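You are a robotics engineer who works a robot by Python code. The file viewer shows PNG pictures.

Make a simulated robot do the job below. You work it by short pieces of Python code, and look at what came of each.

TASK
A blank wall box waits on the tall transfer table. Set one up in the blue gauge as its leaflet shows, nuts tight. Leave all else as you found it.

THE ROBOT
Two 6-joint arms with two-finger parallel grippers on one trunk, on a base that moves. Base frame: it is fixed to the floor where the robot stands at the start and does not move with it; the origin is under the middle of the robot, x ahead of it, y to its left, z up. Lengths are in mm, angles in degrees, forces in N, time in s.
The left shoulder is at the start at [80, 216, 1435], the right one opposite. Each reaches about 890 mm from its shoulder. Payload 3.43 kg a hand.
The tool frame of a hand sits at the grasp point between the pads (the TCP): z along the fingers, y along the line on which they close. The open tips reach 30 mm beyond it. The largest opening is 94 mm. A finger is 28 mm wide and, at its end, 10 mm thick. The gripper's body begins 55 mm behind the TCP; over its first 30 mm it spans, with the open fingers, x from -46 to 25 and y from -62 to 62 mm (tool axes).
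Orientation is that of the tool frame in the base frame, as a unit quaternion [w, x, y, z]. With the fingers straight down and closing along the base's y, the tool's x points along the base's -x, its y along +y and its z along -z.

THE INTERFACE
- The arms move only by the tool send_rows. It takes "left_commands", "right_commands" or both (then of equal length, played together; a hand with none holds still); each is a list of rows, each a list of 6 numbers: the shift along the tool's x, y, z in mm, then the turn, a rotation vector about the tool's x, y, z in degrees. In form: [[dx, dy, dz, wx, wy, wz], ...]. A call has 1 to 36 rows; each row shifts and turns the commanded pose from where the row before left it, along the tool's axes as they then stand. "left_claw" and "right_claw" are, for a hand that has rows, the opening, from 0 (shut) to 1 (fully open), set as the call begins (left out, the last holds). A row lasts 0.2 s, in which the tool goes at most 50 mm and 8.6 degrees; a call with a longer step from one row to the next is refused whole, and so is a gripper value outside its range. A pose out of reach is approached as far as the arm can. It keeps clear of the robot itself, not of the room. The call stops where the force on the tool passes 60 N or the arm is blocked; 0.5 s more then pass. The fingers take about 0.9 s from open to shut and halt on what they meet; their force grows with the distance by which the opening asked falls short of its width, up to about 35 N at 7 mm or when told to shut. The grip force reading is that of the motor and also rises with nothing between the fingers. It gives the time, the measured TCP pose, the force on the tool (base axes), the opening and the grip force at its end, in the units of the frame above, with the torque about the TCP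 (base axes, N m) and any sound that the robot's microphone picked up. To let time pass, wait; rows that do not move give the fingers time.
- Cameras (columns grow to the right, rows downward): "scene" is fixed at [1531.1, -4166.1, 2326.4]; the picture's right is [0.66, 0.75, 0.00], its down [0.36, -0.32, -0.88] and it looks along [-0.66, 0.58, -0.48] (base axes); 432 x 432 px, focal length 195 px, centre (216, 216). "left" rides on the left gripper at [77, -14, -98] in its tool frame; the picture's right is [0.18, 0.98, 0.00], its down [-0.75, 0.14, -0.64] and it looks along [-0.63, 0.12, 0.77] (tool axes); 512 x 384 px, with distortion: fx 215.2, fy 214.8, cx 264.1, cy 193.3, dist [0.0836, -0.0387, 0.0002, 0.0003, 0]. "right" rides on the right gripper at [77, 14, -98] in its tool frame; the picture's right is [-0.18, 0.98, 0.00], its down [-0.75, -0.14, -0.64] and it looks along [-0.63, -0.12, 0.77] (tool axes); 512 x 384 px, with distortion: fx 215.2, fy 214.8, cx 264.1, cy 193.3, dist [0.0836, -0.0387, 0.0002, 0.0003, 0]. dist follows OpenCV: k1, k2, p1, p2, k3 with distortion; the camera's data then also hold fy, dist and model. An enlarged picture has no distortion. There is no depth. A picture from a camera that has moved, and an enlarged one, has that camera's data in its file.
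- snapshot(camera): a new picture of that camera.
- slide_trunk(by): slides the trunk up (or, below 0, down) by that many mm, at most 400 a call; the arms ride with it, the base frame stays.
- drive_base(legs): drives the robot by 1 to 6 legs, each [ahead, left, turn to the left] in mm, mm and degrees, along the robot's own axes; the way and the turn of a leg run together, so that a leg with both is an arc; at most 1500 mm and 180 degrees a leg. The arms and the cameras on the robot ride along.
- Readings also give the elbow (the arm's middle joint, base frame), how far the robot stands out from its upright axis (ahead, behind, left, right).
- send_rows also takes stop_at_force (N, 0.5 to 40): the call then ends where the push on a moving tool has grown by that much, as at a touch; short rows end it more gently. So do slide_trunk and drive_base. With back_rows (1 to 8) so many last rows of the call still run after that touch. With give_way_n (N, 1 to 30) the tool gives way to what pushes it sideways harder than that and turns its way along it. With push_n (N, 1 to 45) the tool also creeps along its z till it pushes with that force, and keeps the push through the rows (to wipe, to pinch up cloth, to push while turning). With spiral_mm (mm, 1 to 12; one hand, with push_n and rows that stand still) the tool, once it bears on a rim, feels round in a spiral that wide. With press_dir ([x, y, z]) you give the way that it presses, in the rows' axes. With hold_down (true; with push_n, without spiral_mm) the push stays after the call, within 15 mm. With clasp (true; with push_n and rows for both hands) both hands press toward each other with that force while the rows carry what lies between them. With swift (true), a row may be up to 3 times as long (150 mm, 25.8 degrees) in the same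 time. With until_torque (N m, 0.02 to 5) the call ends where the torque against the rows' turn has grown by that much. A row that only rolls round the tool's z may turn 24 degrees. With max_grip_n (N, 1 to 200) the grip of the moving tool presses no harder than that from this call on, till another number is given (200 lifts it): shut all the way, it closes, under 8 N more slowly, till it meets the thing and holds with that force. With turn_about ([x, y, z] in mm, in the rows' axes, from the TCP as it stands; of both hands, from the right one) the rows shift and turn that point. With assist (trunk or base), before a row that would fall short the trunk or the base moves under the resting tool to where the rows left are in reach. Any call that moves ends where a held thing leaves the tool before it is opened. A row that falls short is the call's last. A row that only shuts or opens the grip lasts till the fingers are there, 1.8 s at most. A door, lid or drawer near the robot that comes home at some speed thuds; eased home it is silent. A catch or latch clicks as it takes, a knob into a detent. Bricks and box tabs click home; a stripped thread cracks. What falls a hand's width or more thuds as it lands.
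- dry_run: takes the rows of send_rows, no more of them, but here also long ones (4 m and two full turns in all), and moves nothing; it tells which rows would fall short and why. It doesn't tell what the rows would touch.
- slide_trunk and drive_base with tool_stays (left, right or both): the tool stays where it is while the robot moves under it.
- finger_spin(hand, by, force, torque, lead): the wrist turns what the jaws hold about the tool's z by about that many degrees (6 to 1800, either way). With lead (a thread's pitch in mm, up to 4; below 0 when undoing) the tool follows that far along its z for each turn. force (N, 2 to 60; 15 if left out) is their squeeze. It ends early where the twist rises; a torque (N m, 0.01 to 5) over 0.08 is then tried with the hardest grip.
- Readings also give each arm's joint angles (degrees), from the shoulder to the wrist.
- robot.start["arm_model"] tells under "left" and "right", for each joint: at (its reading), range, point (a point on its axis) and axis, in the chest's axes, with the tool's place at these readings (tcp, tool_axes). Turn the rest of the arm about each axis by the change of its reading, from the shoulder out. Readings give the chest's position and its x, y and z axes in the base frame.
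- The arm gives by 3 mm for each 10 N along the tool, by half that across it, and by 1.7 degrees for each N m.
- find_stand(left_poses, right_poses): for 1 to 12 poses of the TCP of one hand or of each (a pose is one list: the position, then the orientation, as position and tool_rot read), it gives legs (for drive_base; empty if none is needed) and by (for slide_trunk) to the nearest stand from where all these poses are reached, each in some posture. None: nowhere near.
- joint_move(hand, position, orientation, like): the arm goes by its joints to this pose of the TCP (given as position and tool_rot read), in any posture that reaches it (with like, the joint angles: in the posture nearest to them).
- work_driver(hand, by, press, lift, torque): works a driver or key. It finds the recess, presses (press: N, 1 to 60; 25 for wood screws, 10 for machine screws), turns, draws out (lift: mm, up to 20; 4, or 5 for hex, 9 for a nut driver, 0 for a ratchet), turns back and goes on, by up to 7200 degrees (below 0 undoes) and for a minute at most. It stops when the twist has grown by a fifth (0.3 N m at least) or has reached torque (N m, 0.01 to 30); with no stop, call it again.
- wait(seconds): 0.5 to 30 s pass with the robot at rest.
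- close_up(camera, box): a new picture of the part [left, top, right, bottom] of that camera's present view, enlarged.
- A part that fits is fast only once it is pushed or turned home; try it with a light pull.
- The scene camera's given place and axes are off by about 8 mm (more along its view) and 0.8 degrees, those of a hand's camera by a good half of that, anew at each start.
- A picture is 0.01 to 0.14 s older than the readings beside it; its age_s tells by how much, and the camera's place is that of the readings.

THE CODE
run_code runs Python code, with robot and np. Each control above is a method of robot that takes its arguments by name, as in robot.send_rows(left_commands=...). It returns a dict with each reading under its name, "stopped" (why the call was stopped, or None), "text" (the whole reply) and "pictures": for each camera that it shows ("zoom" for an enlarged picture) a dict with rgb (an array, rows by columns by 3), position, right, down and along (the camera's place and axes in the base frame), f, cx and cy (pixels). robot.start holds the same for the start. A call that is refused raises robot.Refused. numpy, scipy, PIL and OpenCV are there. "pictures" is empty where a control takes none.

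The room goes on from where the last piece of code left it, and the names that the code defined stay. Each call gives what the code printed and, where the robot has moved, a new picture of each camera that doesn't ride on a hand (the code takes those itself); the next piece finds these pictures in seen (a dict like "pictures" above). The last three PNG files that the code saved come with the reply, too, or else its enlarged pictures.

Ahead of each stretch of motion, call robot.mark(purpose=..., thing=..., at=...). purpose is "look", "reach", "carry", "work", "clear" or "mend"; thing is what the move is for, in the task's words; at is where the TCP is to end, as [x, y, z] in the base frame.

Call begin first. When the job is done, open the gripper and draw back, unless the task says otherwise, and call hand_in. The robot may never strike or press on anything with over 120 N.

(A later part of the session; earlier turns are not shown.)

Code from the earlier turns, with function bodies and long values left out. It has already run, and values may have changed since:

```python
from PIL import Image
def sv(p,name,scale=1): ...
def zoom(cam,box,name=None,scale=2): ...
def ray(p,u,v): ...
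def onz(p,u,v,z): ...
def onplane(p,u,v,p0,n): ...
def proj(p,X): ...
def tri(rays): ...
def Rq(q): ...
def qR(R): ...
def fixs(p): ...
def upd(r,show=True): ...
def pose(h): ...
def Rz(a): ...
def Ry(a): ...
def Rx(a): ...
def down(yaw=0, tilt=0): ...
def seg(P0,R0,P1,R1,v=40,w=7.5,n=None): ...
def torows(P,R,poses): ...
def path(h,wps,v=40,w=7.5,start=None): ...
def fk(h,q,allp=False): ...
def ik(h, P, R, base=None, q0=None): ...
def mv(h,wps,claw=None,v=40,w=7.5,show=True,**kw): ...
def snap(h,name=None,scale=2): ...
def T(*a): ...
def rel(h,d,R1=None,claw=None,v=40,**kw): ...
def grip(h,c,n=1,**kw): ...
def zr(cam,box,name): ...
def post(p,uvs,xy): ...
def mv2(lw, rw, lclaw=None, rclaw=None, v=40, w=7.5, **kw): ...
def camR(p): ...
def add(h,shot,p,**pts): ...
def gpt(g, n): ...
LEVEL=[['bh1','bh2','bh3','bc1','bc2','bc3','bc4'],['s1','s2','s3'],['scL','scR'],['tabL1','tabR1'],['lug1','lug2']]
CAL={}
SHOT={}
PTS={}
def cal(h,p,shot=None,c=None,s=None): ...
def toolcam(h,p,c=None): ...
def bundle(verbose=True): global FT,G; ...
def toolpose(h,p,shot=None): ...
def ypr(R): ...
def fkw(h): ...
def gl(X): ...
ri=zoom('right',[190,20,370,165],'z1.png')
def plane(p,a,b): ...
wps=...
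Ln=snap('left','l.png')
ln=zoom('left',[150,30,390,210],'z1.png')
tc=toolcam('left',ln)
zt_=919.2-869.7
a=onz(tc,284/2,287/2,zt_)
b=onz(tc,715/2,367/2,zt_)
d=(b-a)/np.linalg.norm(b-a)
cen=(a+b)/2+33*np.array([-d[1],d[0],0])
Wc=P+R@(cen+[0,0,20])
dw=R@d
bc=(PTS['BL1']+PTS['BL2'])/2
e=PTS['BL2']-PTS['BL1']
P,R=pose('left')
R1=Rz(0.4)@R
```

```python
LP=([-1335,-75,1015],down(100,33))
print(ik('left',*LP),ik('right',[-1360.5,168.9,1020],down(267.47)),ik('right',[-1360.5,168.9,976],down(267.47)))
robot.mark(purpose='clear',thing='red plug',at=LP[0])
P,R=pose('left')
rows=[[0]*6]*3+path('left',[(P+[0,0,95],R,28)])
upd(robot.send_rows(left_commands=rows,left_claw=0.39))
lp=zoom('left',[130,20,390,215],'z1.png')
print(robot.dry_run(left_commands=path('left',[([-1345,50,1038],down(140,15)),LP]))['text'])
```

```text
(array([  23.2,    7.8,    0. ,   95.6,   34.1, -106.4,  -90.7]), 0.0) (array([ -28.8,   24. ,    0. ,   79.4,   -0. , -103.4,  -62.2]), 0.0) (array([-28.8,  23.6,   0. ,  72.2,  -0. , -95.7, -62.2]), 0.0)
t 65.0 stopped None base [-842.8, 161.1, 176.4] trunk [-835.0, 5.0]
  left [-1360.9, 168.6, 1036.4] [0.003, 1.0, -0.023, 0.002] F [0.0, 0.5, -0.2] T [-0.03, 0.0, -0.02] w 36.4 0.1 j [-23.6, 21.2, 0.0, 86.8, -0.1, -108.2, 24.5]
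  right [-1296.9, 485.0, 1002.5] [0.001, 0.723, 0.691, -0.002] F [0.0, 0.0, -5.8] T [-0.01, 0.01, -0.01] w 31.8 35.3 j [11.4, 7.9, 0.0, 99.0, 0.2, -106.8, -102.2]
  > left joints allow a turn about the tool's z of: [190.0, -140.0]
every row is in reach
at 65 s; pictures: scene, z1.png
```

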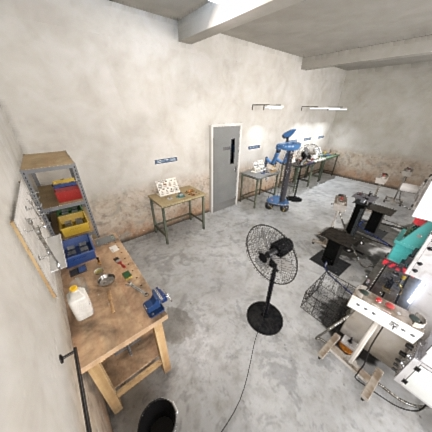

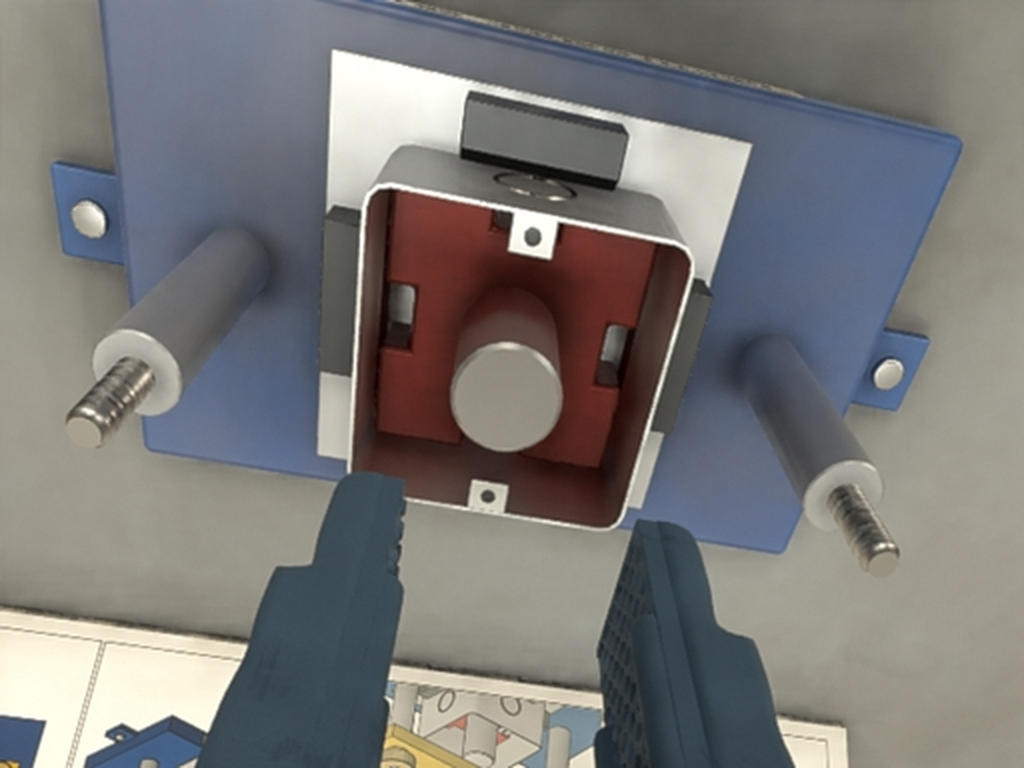

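```python
add('left','p',lp,W1=(332,50),W2=(752,143),W4=(318,456),scL=(888,374),scR=(89,218),tabL1=(928,338),tabR1=(51,163),SL=(843,497),SR=(138,373),TL=(881,564),TR=(84,432),BL1=(532.5,237),BL2=(487.5,496))
def poses(h,wps):
    P,R=pose(h); ps=[]
    for P1,R1,n in wps:
        ps+=seg(P,R,np.array(P1,float),R1,n=n); P,R=np.array(P1,float),R1
    return torows(*pose(h),ps)
robot.mark(purpose='carry',thing='yellow bar',at=[-1360.5,168.9,977])
Rr=pose('right')[1]; Rr=Rz(267.47-360-ypr(Rr)[0])@Rr
lrows=poses('left',[([-1345,50,1038],down(140,15),6),(LP[0],LP[1],7),(LP[0],LP[1],1)])
rrows=poses('right',[([-1325,400,1024],Rr,5),([-1358,210,1022],Rr,6),([-1360.5,168.9,1016],Rr,3)])
upd(robot.send_rows(left_commands=lrows,right_commands=rrows,left_claw=1))
Rq_=snap('right','r.png'); Lq=snap('left','l.png')
```

```text
t 68.4 stopped None base [-842.8, 161.1, 176.4] trunk [-835.0, 5.0]
  left [-1333.1, -72.8, 1012.4] [-0.185, 0.735, -0.614, -0.221] F [0.1, 0.3, 0.4] T [-0.01, 0.0, -0.04] w 93.8 0.0 j [23.2, 7.5, 0.0, 95.5, 34.5, -105.9, -90.7]
  right [-1360.0, 167.8, 1013.9] [0.0, 0.723, 0.691, -0.003] F [0.4, -0.3, -6.2] T [-0.01, 0.02, -0.03] w 31.8 35.5 j [-28.7, 23.9, 0.0, 78.5, 0.0, -102.2, -62.1]
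  > left joints allow a turn about the tool's z of: [80.0, -260.0]
  > right joints allow a turn about the tool's z of: [230.0, -110.0]
at 68 s; pictures: scene, r.png, l.png
```

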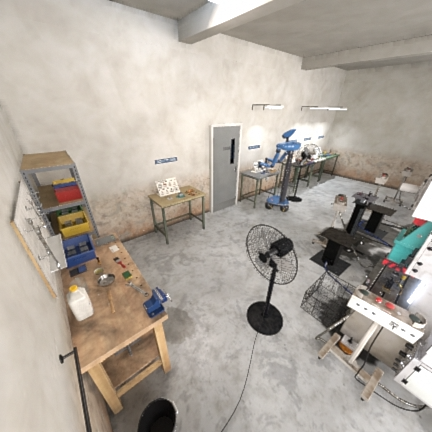

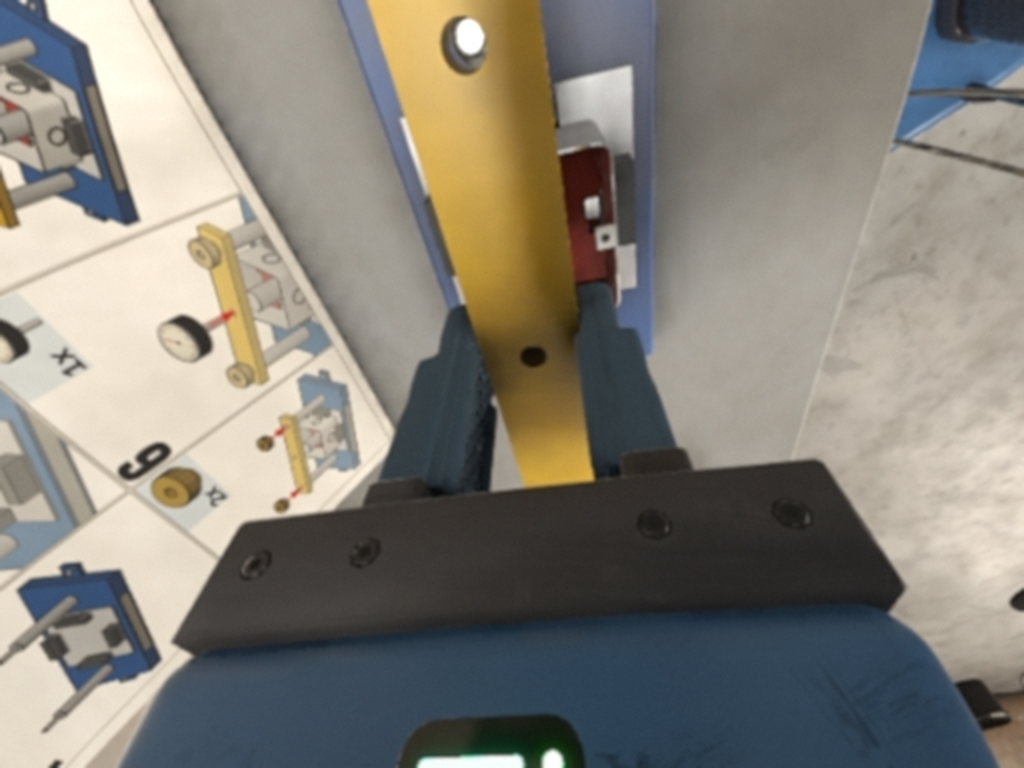

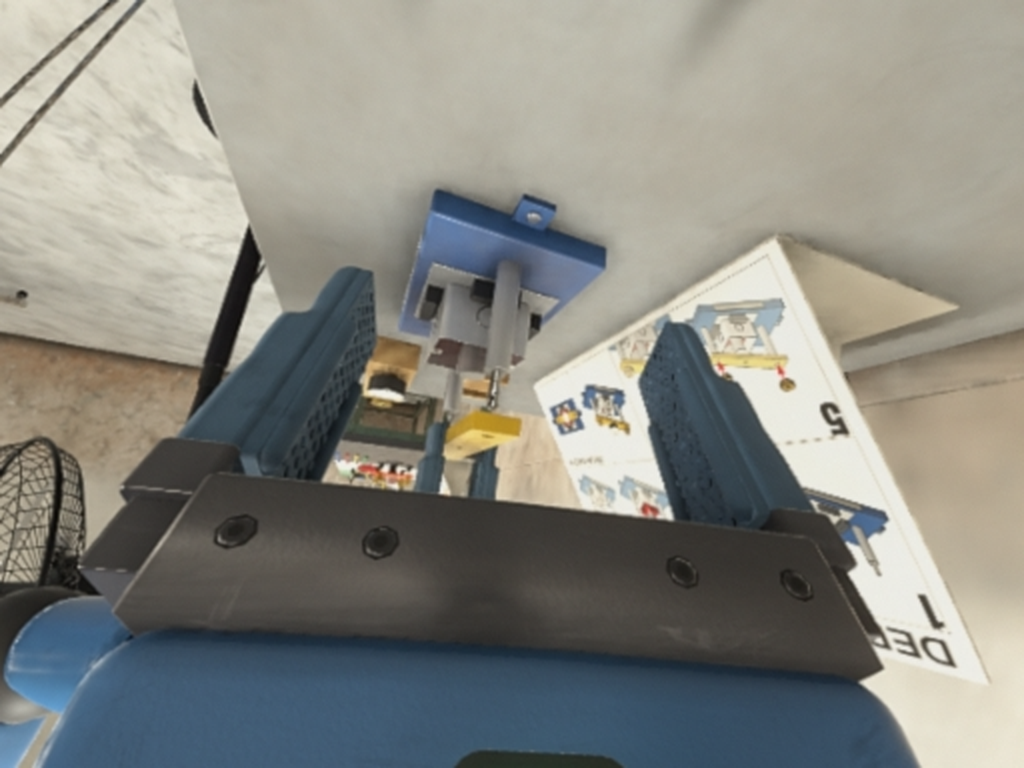

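```python
rq1=zoom('right',[195,0,335,105],'z1.png'); lq1=zoom('left',[200,172,285,236],'z2.png'); lq2=zoom('left',[170,90,330,210],'z3.png')
```

```text
at 68 s; pictures: z1.png, z2.png, z3.png
```

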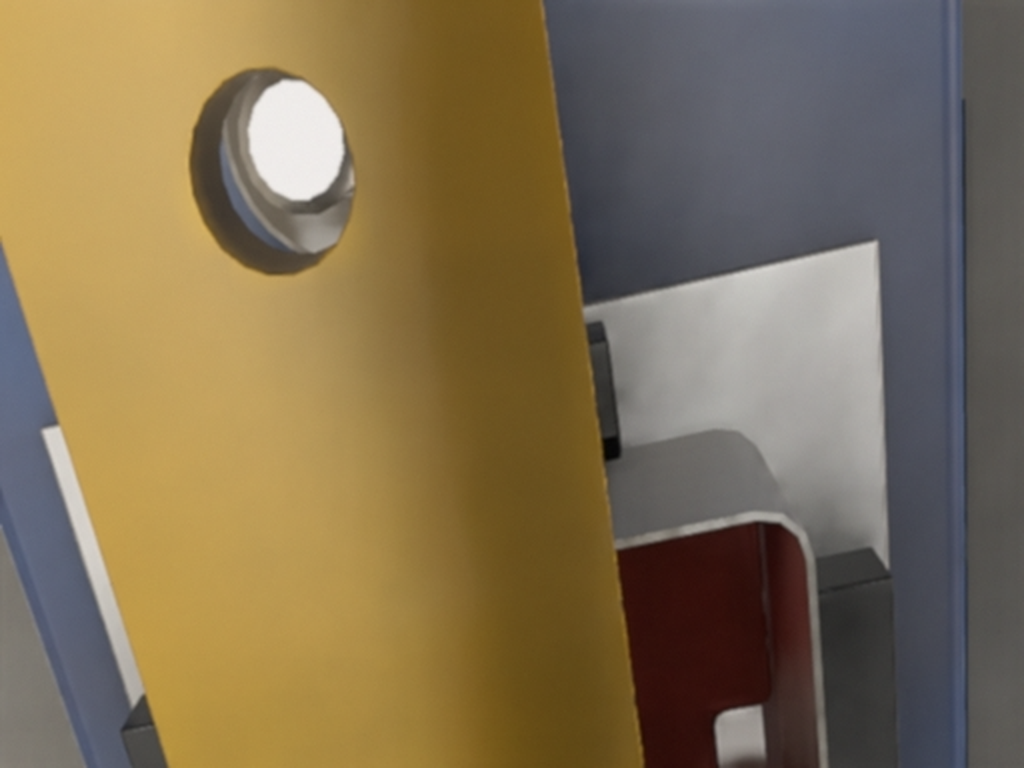

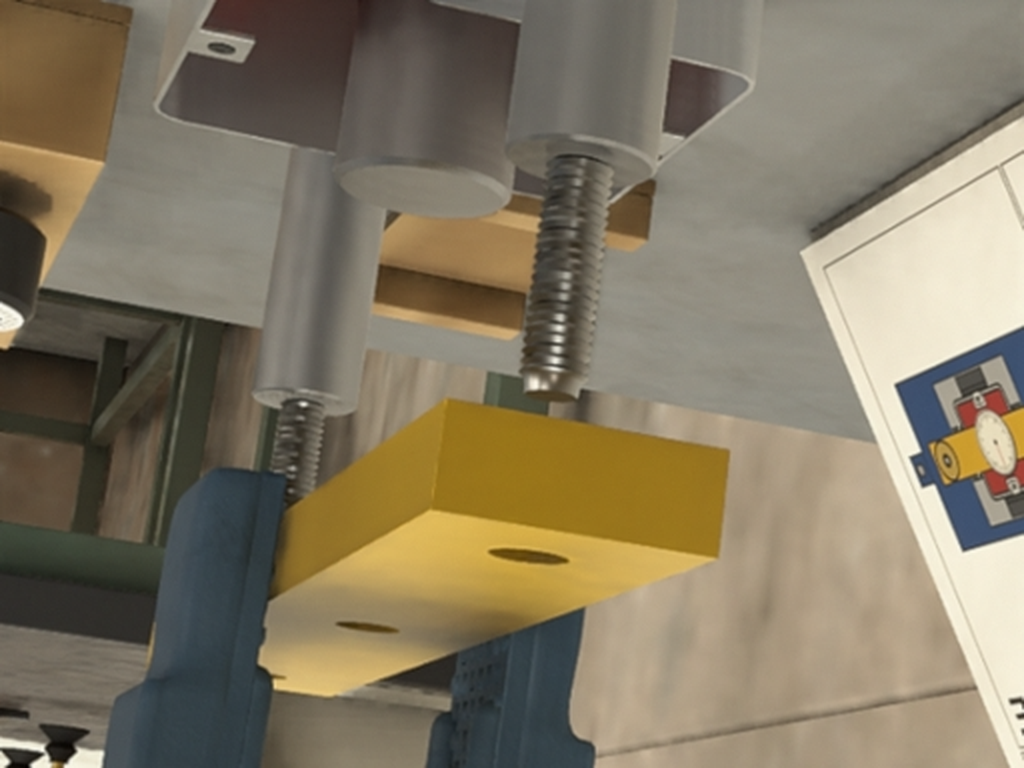

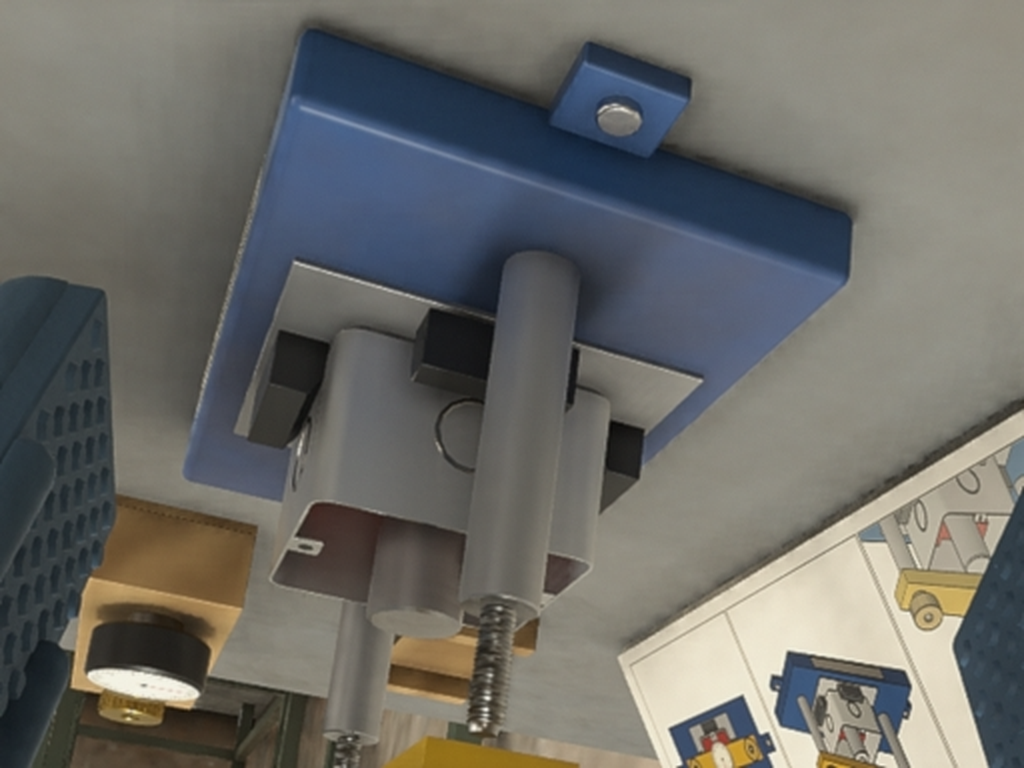

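```python
rq2=zoom('right',[215,100,335,190],'z1.png'); a8=zoom('right',[55,195,165,278]); Image.fromarray(a8['rgb']).rotate(-110,expand=True).resize((900,1000)).save('z2.png')
```

```text
at 68 s; pictures: z1.png, z2.png
```

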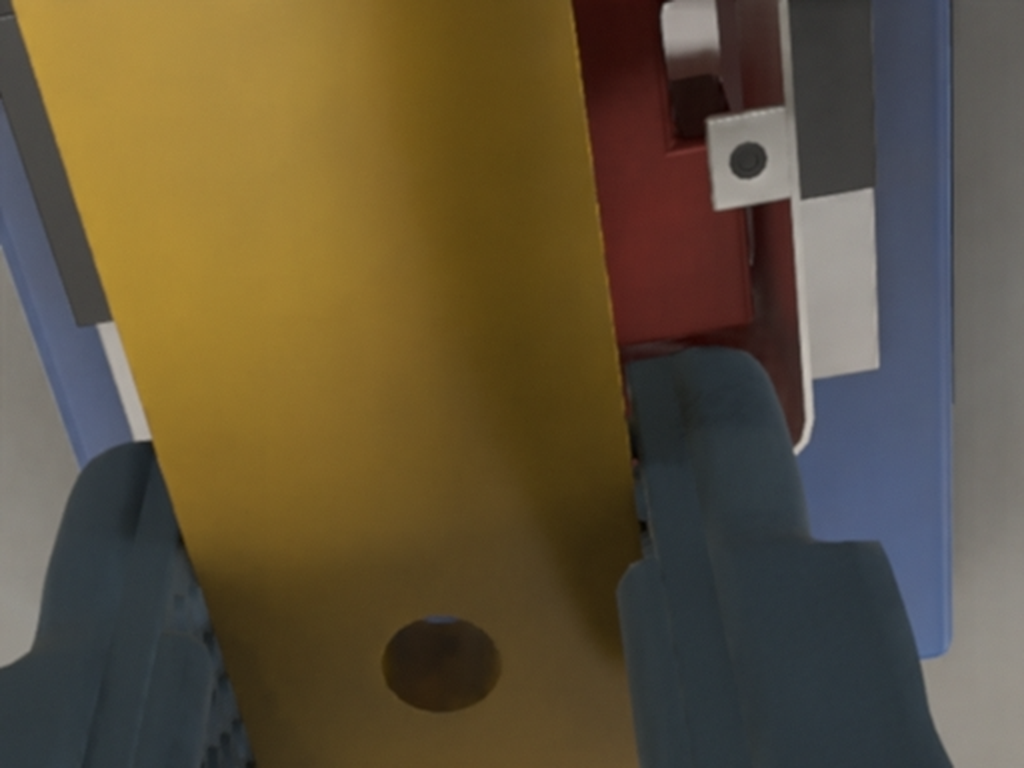

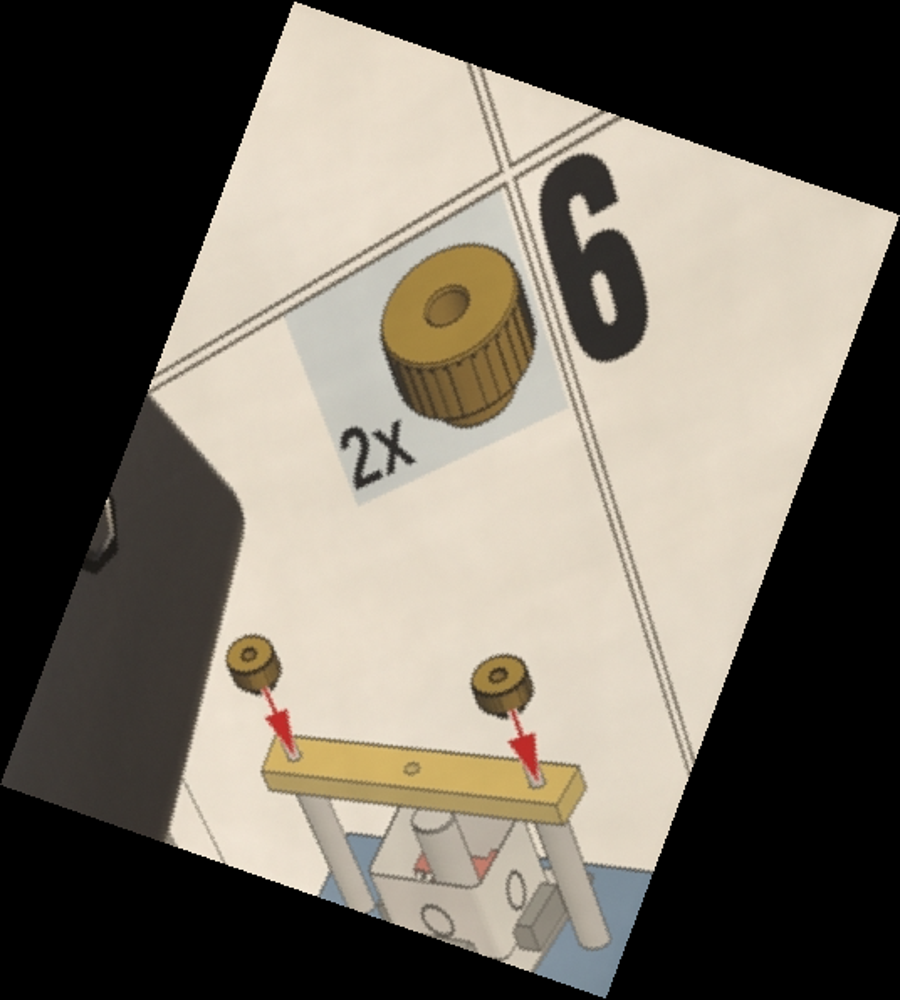

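```python
add('right','q',rq1,TR=(296,140),W1=(878,240),W4=(41,429),qh3=(272.5,172))
add('right','q',rq2,BL1=(748,160),W2=(879,368),qh2=(441.5,664))
add('left','q',lq1,BL1=(221,48),SL=(581,160),SR=(304,403),TL=(551,395),qh1=(529,556),qh2=(367,627),stemtop=(425,192))
add('left','q',lq2,W2=(294,262),W3=(704,379),W1=(234,433),scL=(619,119),dial=(142,685))
add('left','p',lp,stemtop=(506,398))
bundle(False); print(G,SHOT[('left','q')],SHOT[('right','q')],CAL,PTS['stemtop'])
qr=cal('right',rq1,'q'); ql=cal('left',lq1,'q')
h2=PTS['qh2']; h3=onz(qr,272.5/2,172/2,h2[2]); tr=onz(qr,296/2,140/2,G[7])
print('h2',h2,'h3',h3,'TR seen',tr,gpt(G,'TR'),np.linalg.norm(h3-h2))
h1=onplane(ql,529/2,556/2,2*h2-h3,[0,1,0]); tl=onplane(ql,551/2,395/2,gpt(G,'TL'),[0,1,0]); print('h1',h1,2*h2-h3,'TL',tl,gpt(G,'TL'))
print(toolpose('right',rq1,'q')[0])
```

```text
[-1360.46   168.71   177.5    870.24    53.95    78.17   952.11   980.5 ] [ 0.02 -0.03  0.11 -1.25  0.79 -0.42] [ 0.    0.06  0.03  0.03 -0.43 -0.29] {'left': array([-0.27,  0.16, -0.01,  2.67, -4.2 , -0.16]), 'right': array([-0.1 , -0.45, -0.18, -0.24, -2.28, -2.19])} [-1359.32   169.52   934.97]
h2 [-1360.06   167.76   999.26] h3 [-1356.55   245.98   999.26] TR seen [-1357.08   246.81   980.5 ] [-1357.05   246.81   980.5 ] 78.29364289295354
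h1 [-1363.42    89.55   999.3 ] [-1363.56    89.55   999.26] TL [-1363.85    90.61   980.49] [-1363.87    90.61   980.5 ]
[-1360.09   168.07  1014.07]
at 68 s; pictures: none, as the robot has not moved
```

```python
P,R=pose('right')
r=mv('right',[(P+[-0.5,0.8,-4],R,2),(P+[-0.5,0.8,-12],R,2),(P+[-0.5,0.8,-38],R,3)],stop_at_force=7)
lr=zoom('left',[200,160,300,235],'z2.png'); rr=zoom('right',[195,0,335,105],'z1.png')
```

```text
t 72.4 stopped stopped in row 16 (right hand): the force on the tool changed by as much as was asked; the commanded pose now lies on the row's line, as far along as the tool got base [-842.8, 161.0, 176.4] trunk [-835.0, 5.0]
  left [-1333.3, -74.5, 1012.5] [-0.185, 0.735, -0.614, -0.221] F [-0.7, -0.3, -0.5] T [-0.01, -0.01, -0.01] w 93.8 0.0 j [23.3, 7.5, 0.0, 95.4, 34.4, -105.9, -90.8]
  right [-1361.9, 169.0, 979.0] [0.0, 0.723, 0.691, -0.002] F [0.1, -0.1, -4.6] T [-0.07, -0.03, 0.0] w 31.8 34.7 j [-28.6, 23.8, 0.0, 72.5, 0.0, -96.1, -62.3]
  > right joints allow a turn about the tool's z of: [230.0, -110.0]
  > stopped in row 16 (right hand): the force on the tool changed by as much as was asked; the commanded pose now lies on the row's line, as far along as the tool got
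at 72 s; pictures: scene, z2.png, z1.png
```

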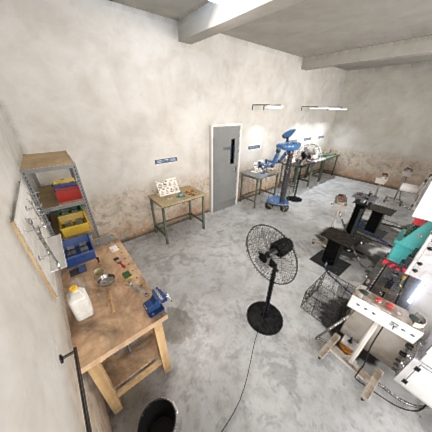

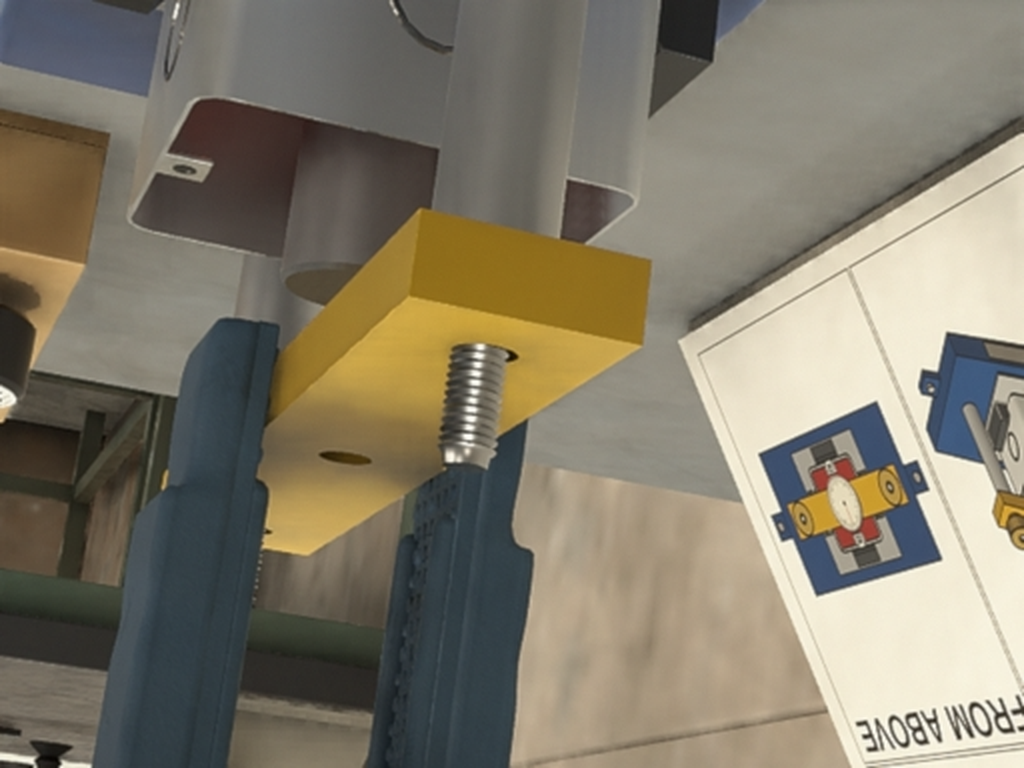

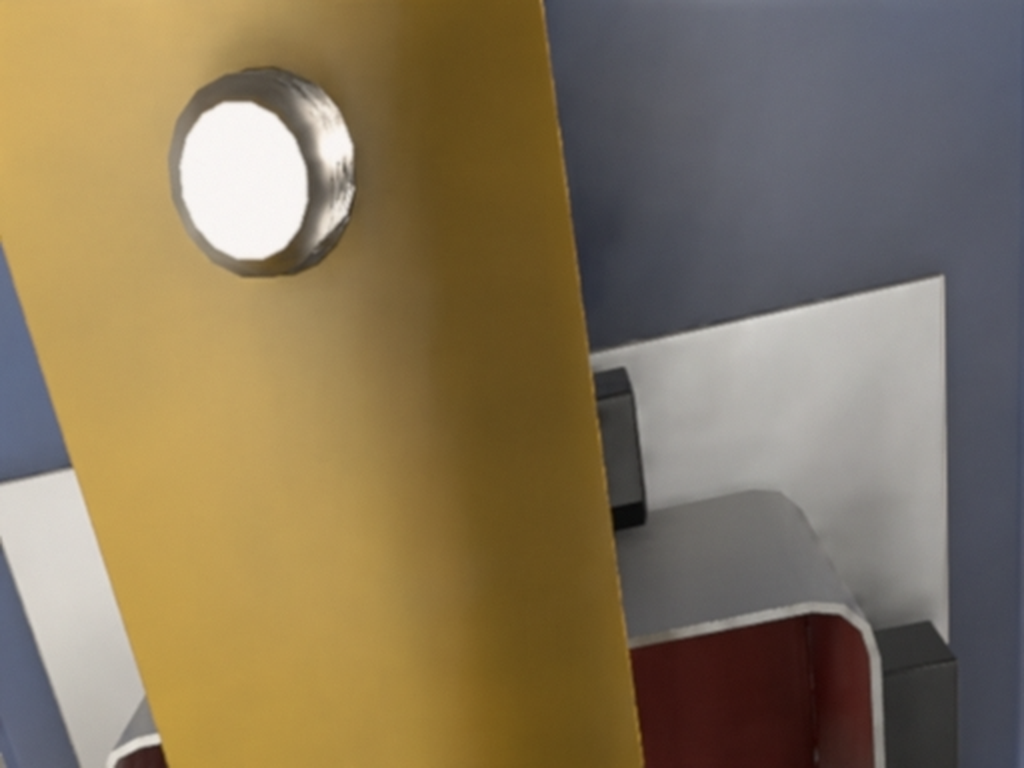

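```python
N1=PTS['n1']; N2=onz(cal('right',ri,'i'),262/2,341/2,N1[2]); print(N1,N2,PTS['dial'],PTS['rk1'])
q=cal('right',ri,'i'); print('nut d',np.linalg.norm(onz(q,424/2,500/2,N1[2])-onz(q,570/2,500/2,N1[2])))
robot.mark(purpose='clear',thing='yellow bar',at=[-1361,169,1025])
P,R=pose('right')
upd(robot.send_rows(right_commands=[[0]*6]*3+path('right',[(P+[0,0,46],R,24)]),right_claw=0.52),False)
rs=zoom('right',[150,0,390,240],'z1.png')
robot.mark(purpose='reach',thing='first nut',at=[float(N1[0]),float(N1[1]),919])
mv('right',[([-1325,300,1025],R),([N1[0]-3,N1[1]-25,985],R),([N1[0],N1[1],945],R,18)],v=38)
Rt_=snap('right','r.png'); rt=zoom('right',[195,40,345,235],'z2.png')
```

```text
[-1286.99   465.98   901.92] [-1284.79   520.85   901.92] [-1290.16   396.22   913.23] [-1262.35   355.1    884.77]
nut d 30.010936691880033
t 76.8 stopped None base [-842.8, 161.1, 176.4] trunk [-835.0, 5.0]
  left [-1332.9, -74.0, 1012.9] [-0.183, 0.735, -0.614, -0.22] F [-1.2, -0.5, -0.4] T [0.0, -0.02, 0.01] w 93.8 0.2 j [23.3, 7.5, 0.0, 95.4, 34.4, -105.9, -90.8]
  right [-1288.0, 467.6, 946.2] [0.001, 0.723, 0.691, -0.002] F [0.4, 1.2, -0.4] T [-0.03, 0.0, 0.02] w 48.7 0.1 j [9.3, 5.2, 0.0, 92.4, 0.2, -97.5, -100.1]
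  > right joints allow a turn about the tool's z of: [270.0, -70.0]
at 77 s; pictures: scene, z1.png, r.png, z2.png
```

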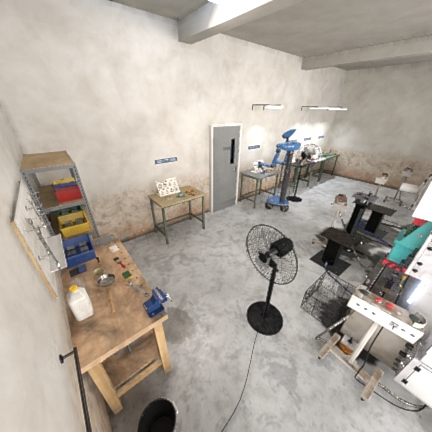

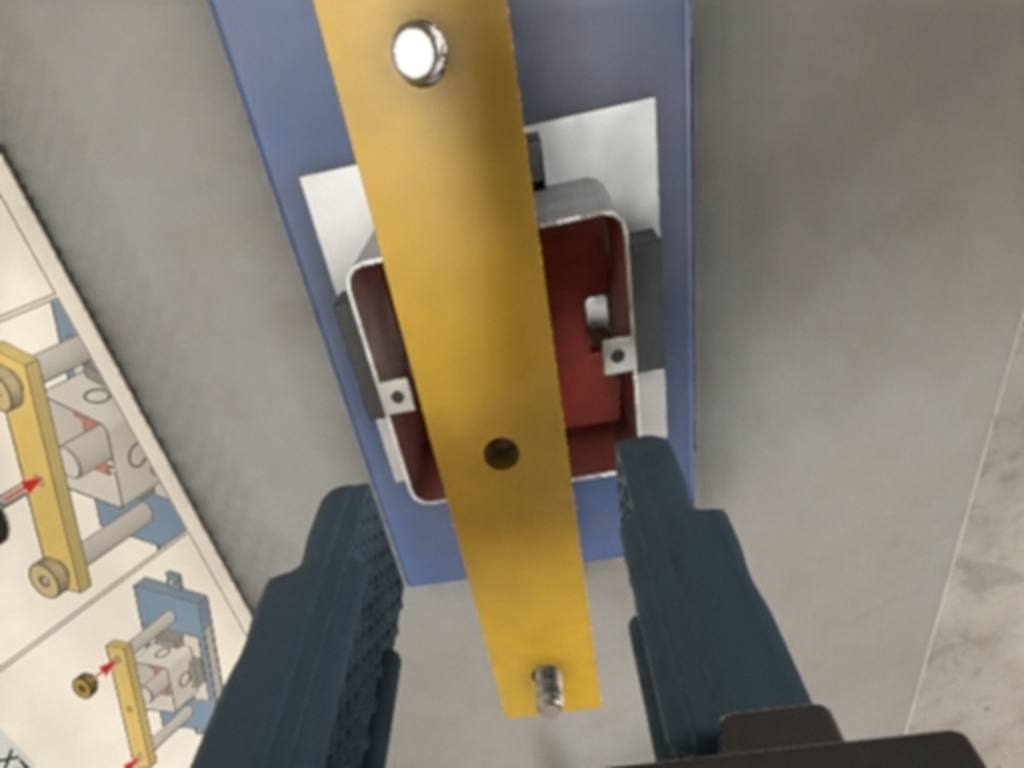

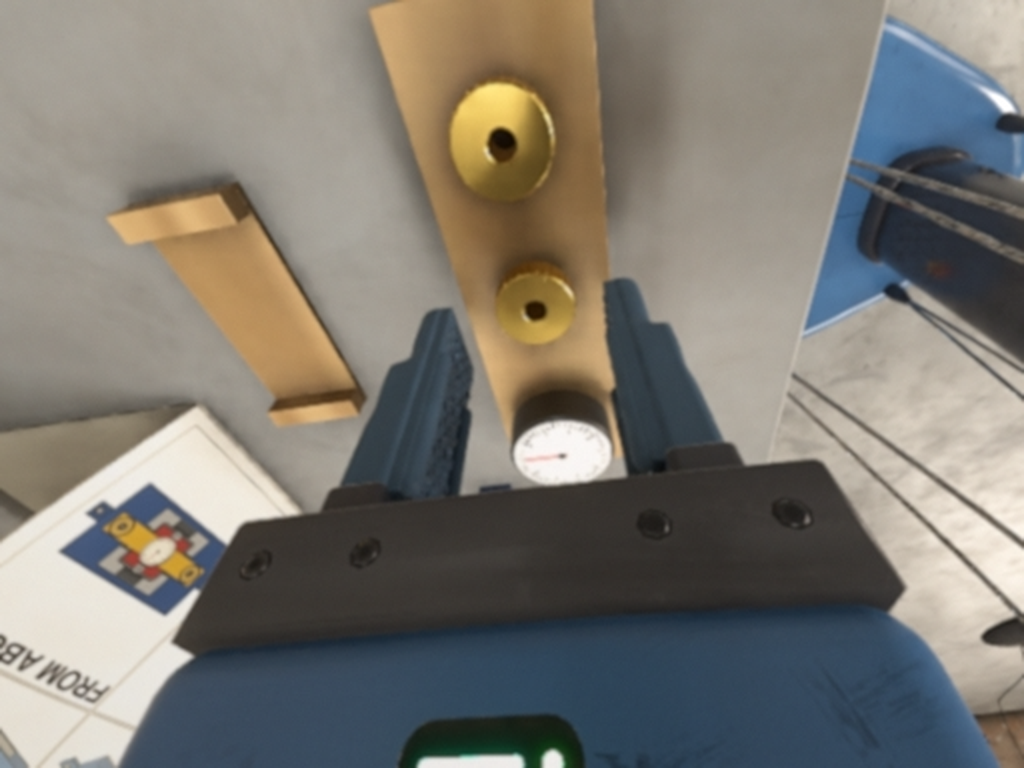

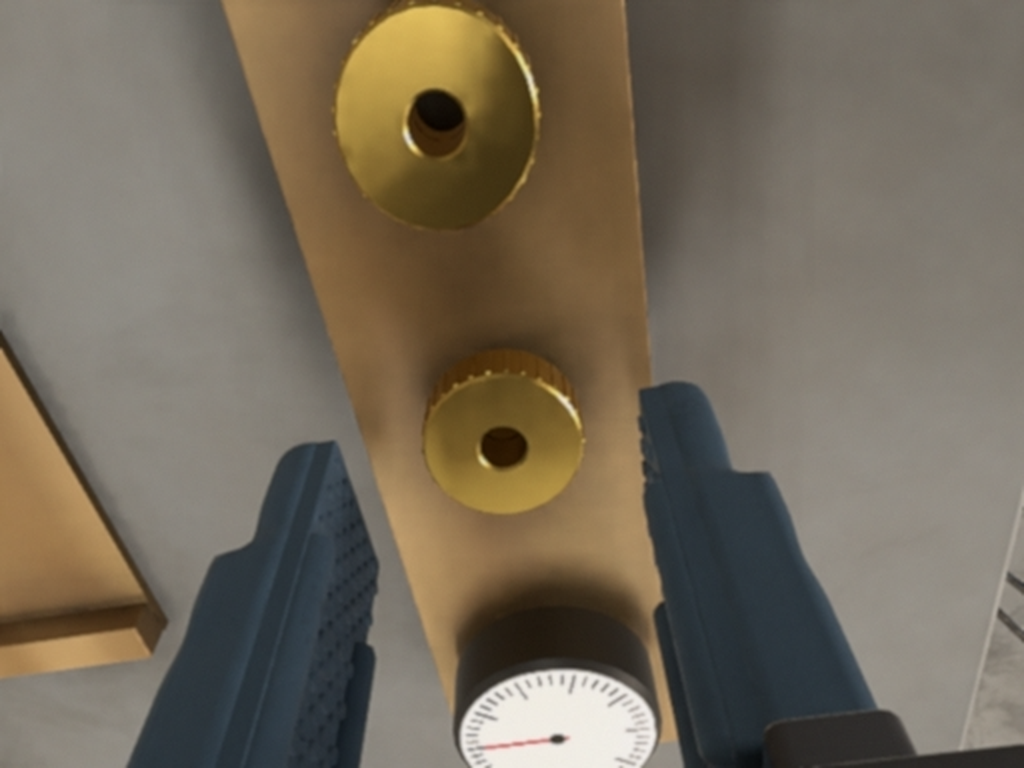

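```python
add('right','t',rt,n1=(503.5,448),n2=(436,123),dial=(558,739)); add('right','i',ri,n2=(262,341))
add('right','s',rs,TR=(413,53),W1=(655,97),W4=(300,177),BL1=(618,356),BL2=(398,397),TL=(551,709),CH=(501,454))
LEVEL.append(['n1','n2'])
bundle(False); print(G,CAL,SHOT[('right','t')],PTS['n1'],PTS['n2'],PTS['dial'])
P,R=toolpose('right',rt,'t'); print(P,ypr(R))
N1=PTS['n1']; d=N1-R[:,2]*16.5-P; print(d)
rel('right',d,v=8)
ru=zoom('right',[215,130,325,212],'z1.png')
```

```text
[-1360.44   168.63   177.5    870.39    53.93    78.15   952.21   980.57] {'left': array([-0.28,  0.15, -0.02,  2.71, -4.23, -0.18]), 'right': array([-0.11, -0.48, -0.17, -0.15, -2.31, -2.28])} [ 0.04 -0.01 -0.    0.07  0.28 -0.84] [-1286.94   465.79   902.14] [-1284.71   520.77   902.13] [-1290.1    395.95   913.48]
[-1287.86   466.51   946.01] [-92.62  -0.41   0.01]
[  0.92  -0.6  -27.37]
t 78.1 stopped None base [-842.8, 161.1, 176.4] trunk [-835.0, 5.0]
  left [-1332.9, -74.3, 1012.8] [-0.183, 0.735, -0.614, -0.22] F [0.1, 0.4, -0.6] T [-0.04, -0.01, 0.0] w 93.8 0.1 j [23.3, 7.5, 0.0, 95.4, 34.4, -105.9, -90.8]
  right [-1286.9, 465.7, 919.7] [0.001, 0.723, 0.691, -0.002] F [0.2, -1.1, 0.1] T [0.02, 0.0, 0.02] w 48.7 0.0 j [9.2, 5.1, 0.0, 87.8, 0.2, -92.7, -100.1]
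  > right joints allow a turn about the tool's z of: [270.0, -70.0]
at 78 s; pictures: scene, z1.png
```

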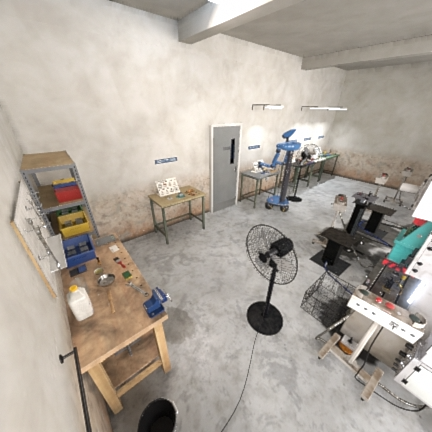

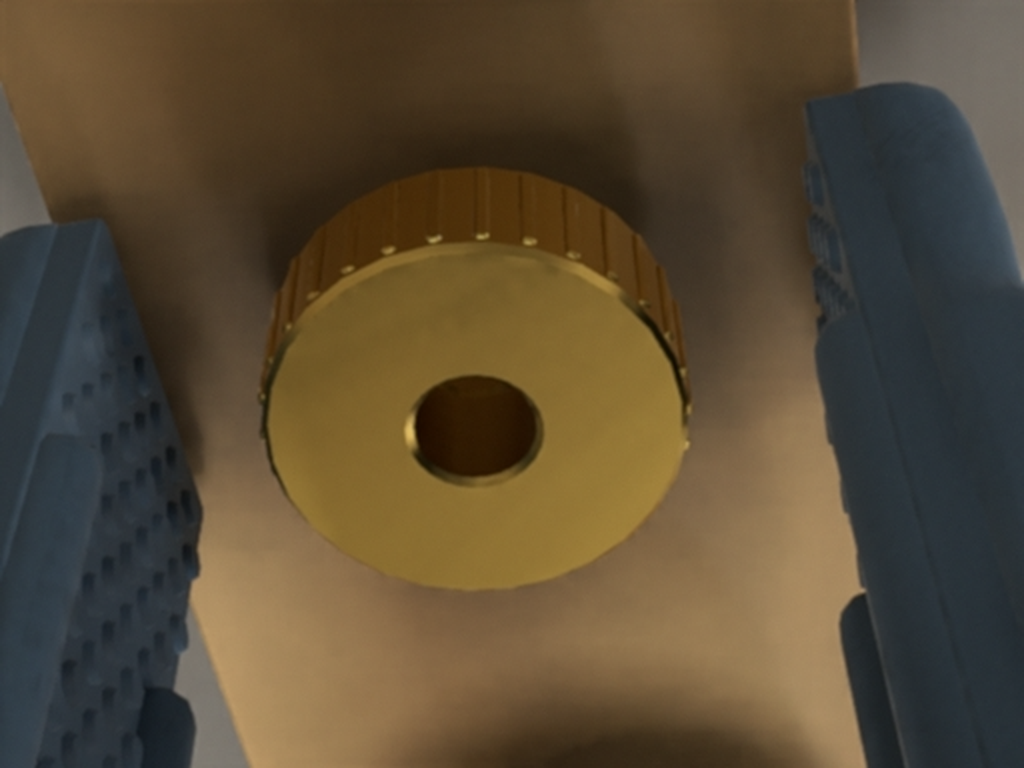

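```python
tc=toolcam('right',ru)
for zt_ in (16,17,18): print(onz(tc,474/2,431/2,zt_),np.linalg.norm(onz(tc,263/2,420/2,zt_)-onz(tc,687/2,420/2,zt_)))
robot.mark(purpose='carry',thing='first nut',at=[-1363.9,90.6,1010])
r=grip('right',0); assert 26<r['right_gripper_width']<32
rv=zoom('right',[215,130,325,212],'z3.png'); ZG=r['right_position'][2]
P,R=pose('right'); TL=gpt(G,'TL'); R1=down(267.4)
mv('right',[(P+[0,0,45],R,20),(P+[-15,-60,105],R1),([-1350,250,1040],R1),([TL[0],TL[1]+15,1036],R1),([TL[0],TL[1],1021],R1,8)],v=40)
rw=zoom('right',[200,110,340,215],'z1.png'); lw=zoom('left',[200,172,285,236],'z2.png')
```

```text
[ 0.64 -0.25 16.  ] 29.24779836347768
[-0.06 -0.38 17.  ] 29.503742413992327
[-0.75 -0.51 18.  ] 29.759686464506974
t 79.2 stopped None base [-842.8, 161.1, 176.4] trunk [-835.0, 5.0]
  left [-1333.0, -74.4, 1012.7] [-0.184, 0.735, -0.614, -0.221] F [-0.2, 0.0, -0.4] T [-0.03, 0.0, -0.01] w 93.8 0.1 j [23.3, 7.5, 0.0, 95.4, 34.4, -105.9, -90.8]
  right [-1286.9, 467.3, 918.9] [0.0, 0.723, 0.691, -0.002] F [-0.4, -0.1, -0.5] T [0.03, -0.01, -0.01] w 29.1 34.7 j [9.2, 5.2, 0.0, 87.6, 0.2, -92.7, -100.1]
  > left_mean force: [-0.01, 0.06, -0.06]
  > right_mean force: [-0.01, 0.14, -0.09]
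  > right joints allow a turn about the tool's z of: [270.0, -70.0]
t 83.9 stopped None base [-842.8, 161.1, 176.4] trunk [-835.0, 5.0]
  left [-1333.1, -74.7, 1012.6] [-0.184, 0.735, -0.614, -0.221] F [0.7, 0.1, 0.3] T [0.01, 0.0, 0.03] w 93.8 0.1 j [23.3, 7.5, 0.0, 95.4, 34.4, -105.9, -90.8]
  right [-1363.8, 89.4, 1020.0] [-0.001, 0.723, 0.69, -0.001] F [0.2, 0.5, -0.6] T [0.0, 0.02, 0.02] w 29.1 34.7 j [-36.1, 31.6, 0.0, 67.2, -0.1, -98.7, -54.7]
  > right joints allow a turn about the tool's z of: [220.0, -110.0]
at 84 s; pictures: scene, z3.png, z1.png, z2.png
```

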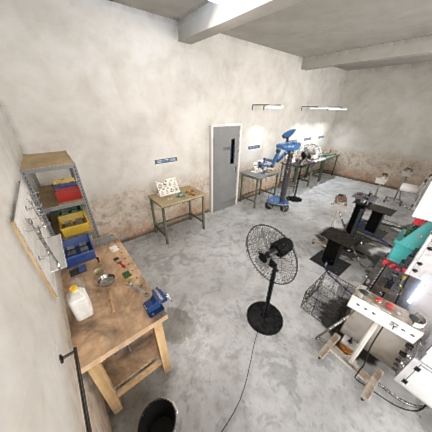

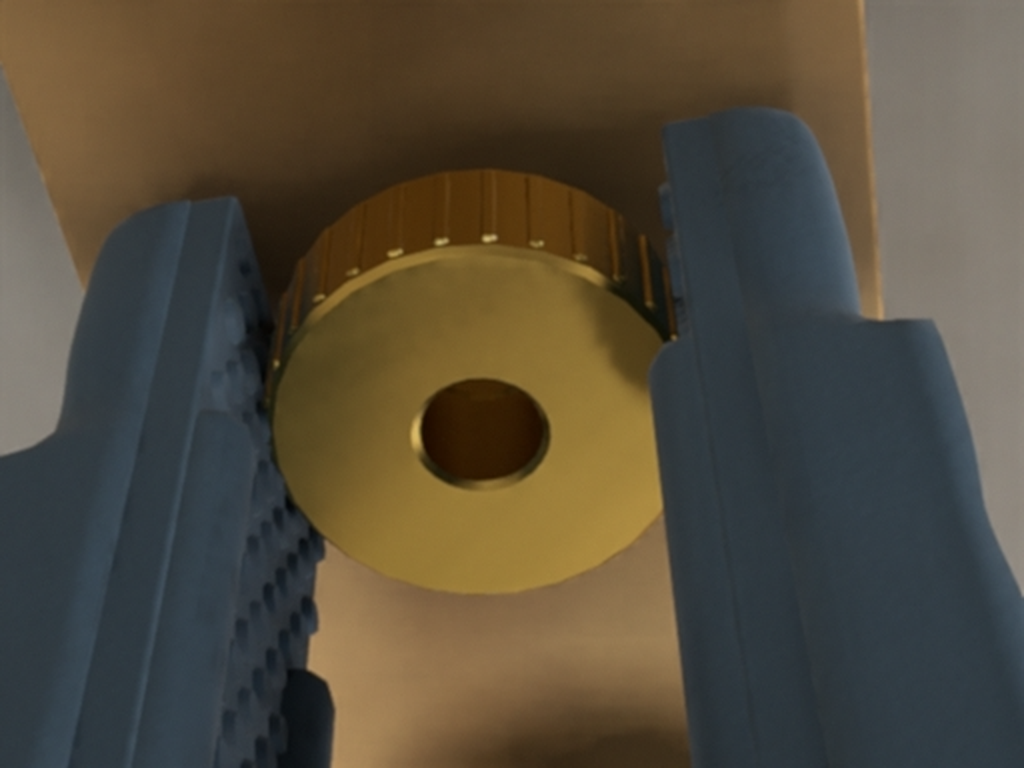

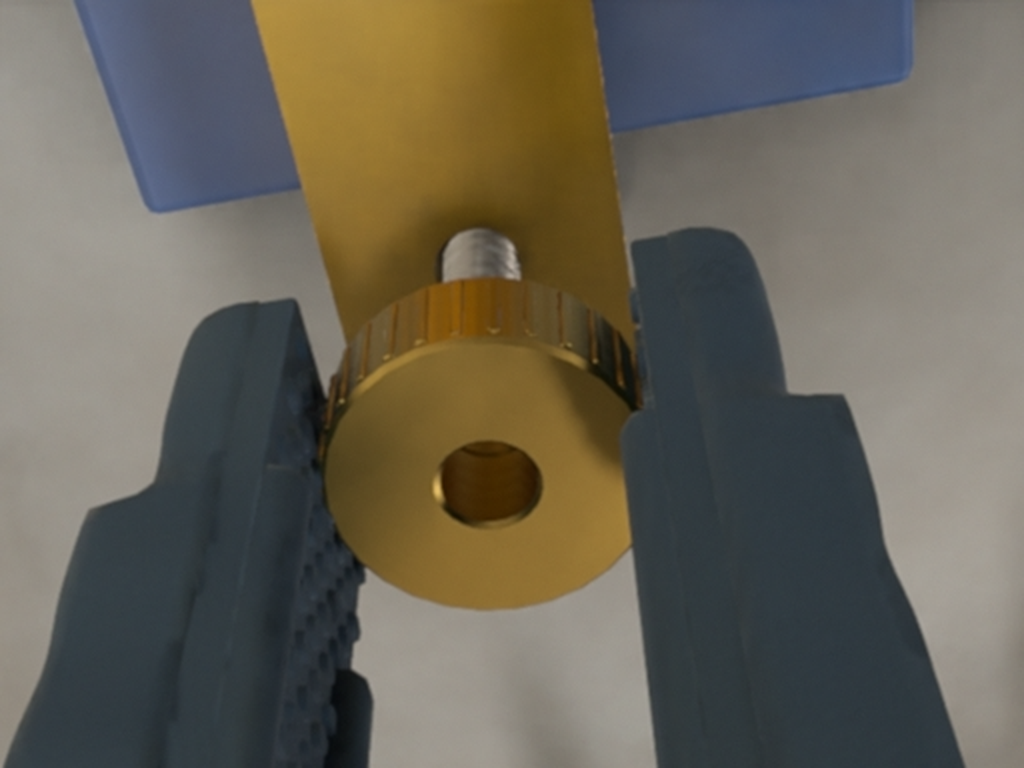

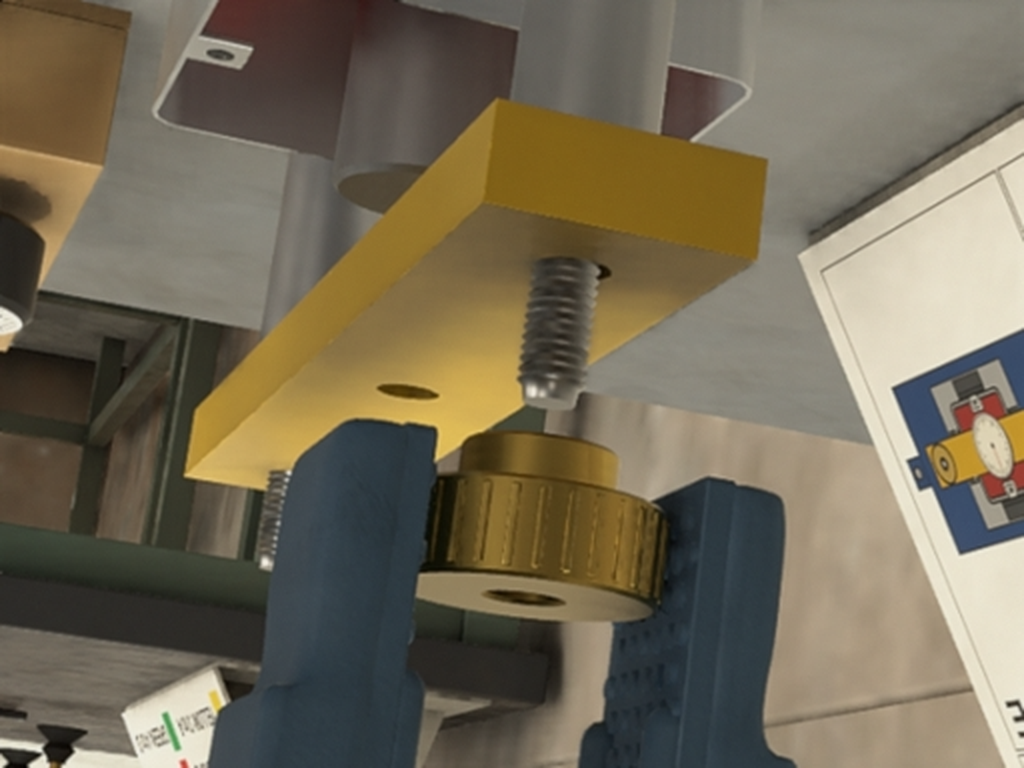

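```python
rw2=zoom('right',[170,0,390,190],'z1.png')
ql=cal('left',lw); qr=cal('right',rw)
tl=onplane(ql,550/2,402/2,TL,[0,1,0]); nt=onplane(ql,524/2,598/2,TL,[0,1,0]); nb=onplane(ql,540/2,447/2,TL,[0,1,0]); print(tl,nt-tl,nb-tl)
print(onz(qr,488/2,485/2,TL[2]+(nt-tl)[2])-TL,toolpose('right',rw)[0]-TL,ypr(toolpose('right',rw)[1]))
print('stud base near edge',onz(qr,480/2,229/2,964.3)-TL)
```

```text
[-1364.68    90.56   979.61] [ 0.08  0.   22.54] [0.48 0.   5.34]
[-0.38 -0.86 22.54] [-0.39 -0.39 39.49] [-92.74  -0.12   0.02]
stud base near edge [ -0.     4.57 -16.27]
at 84 s; pictures: z1.png
```

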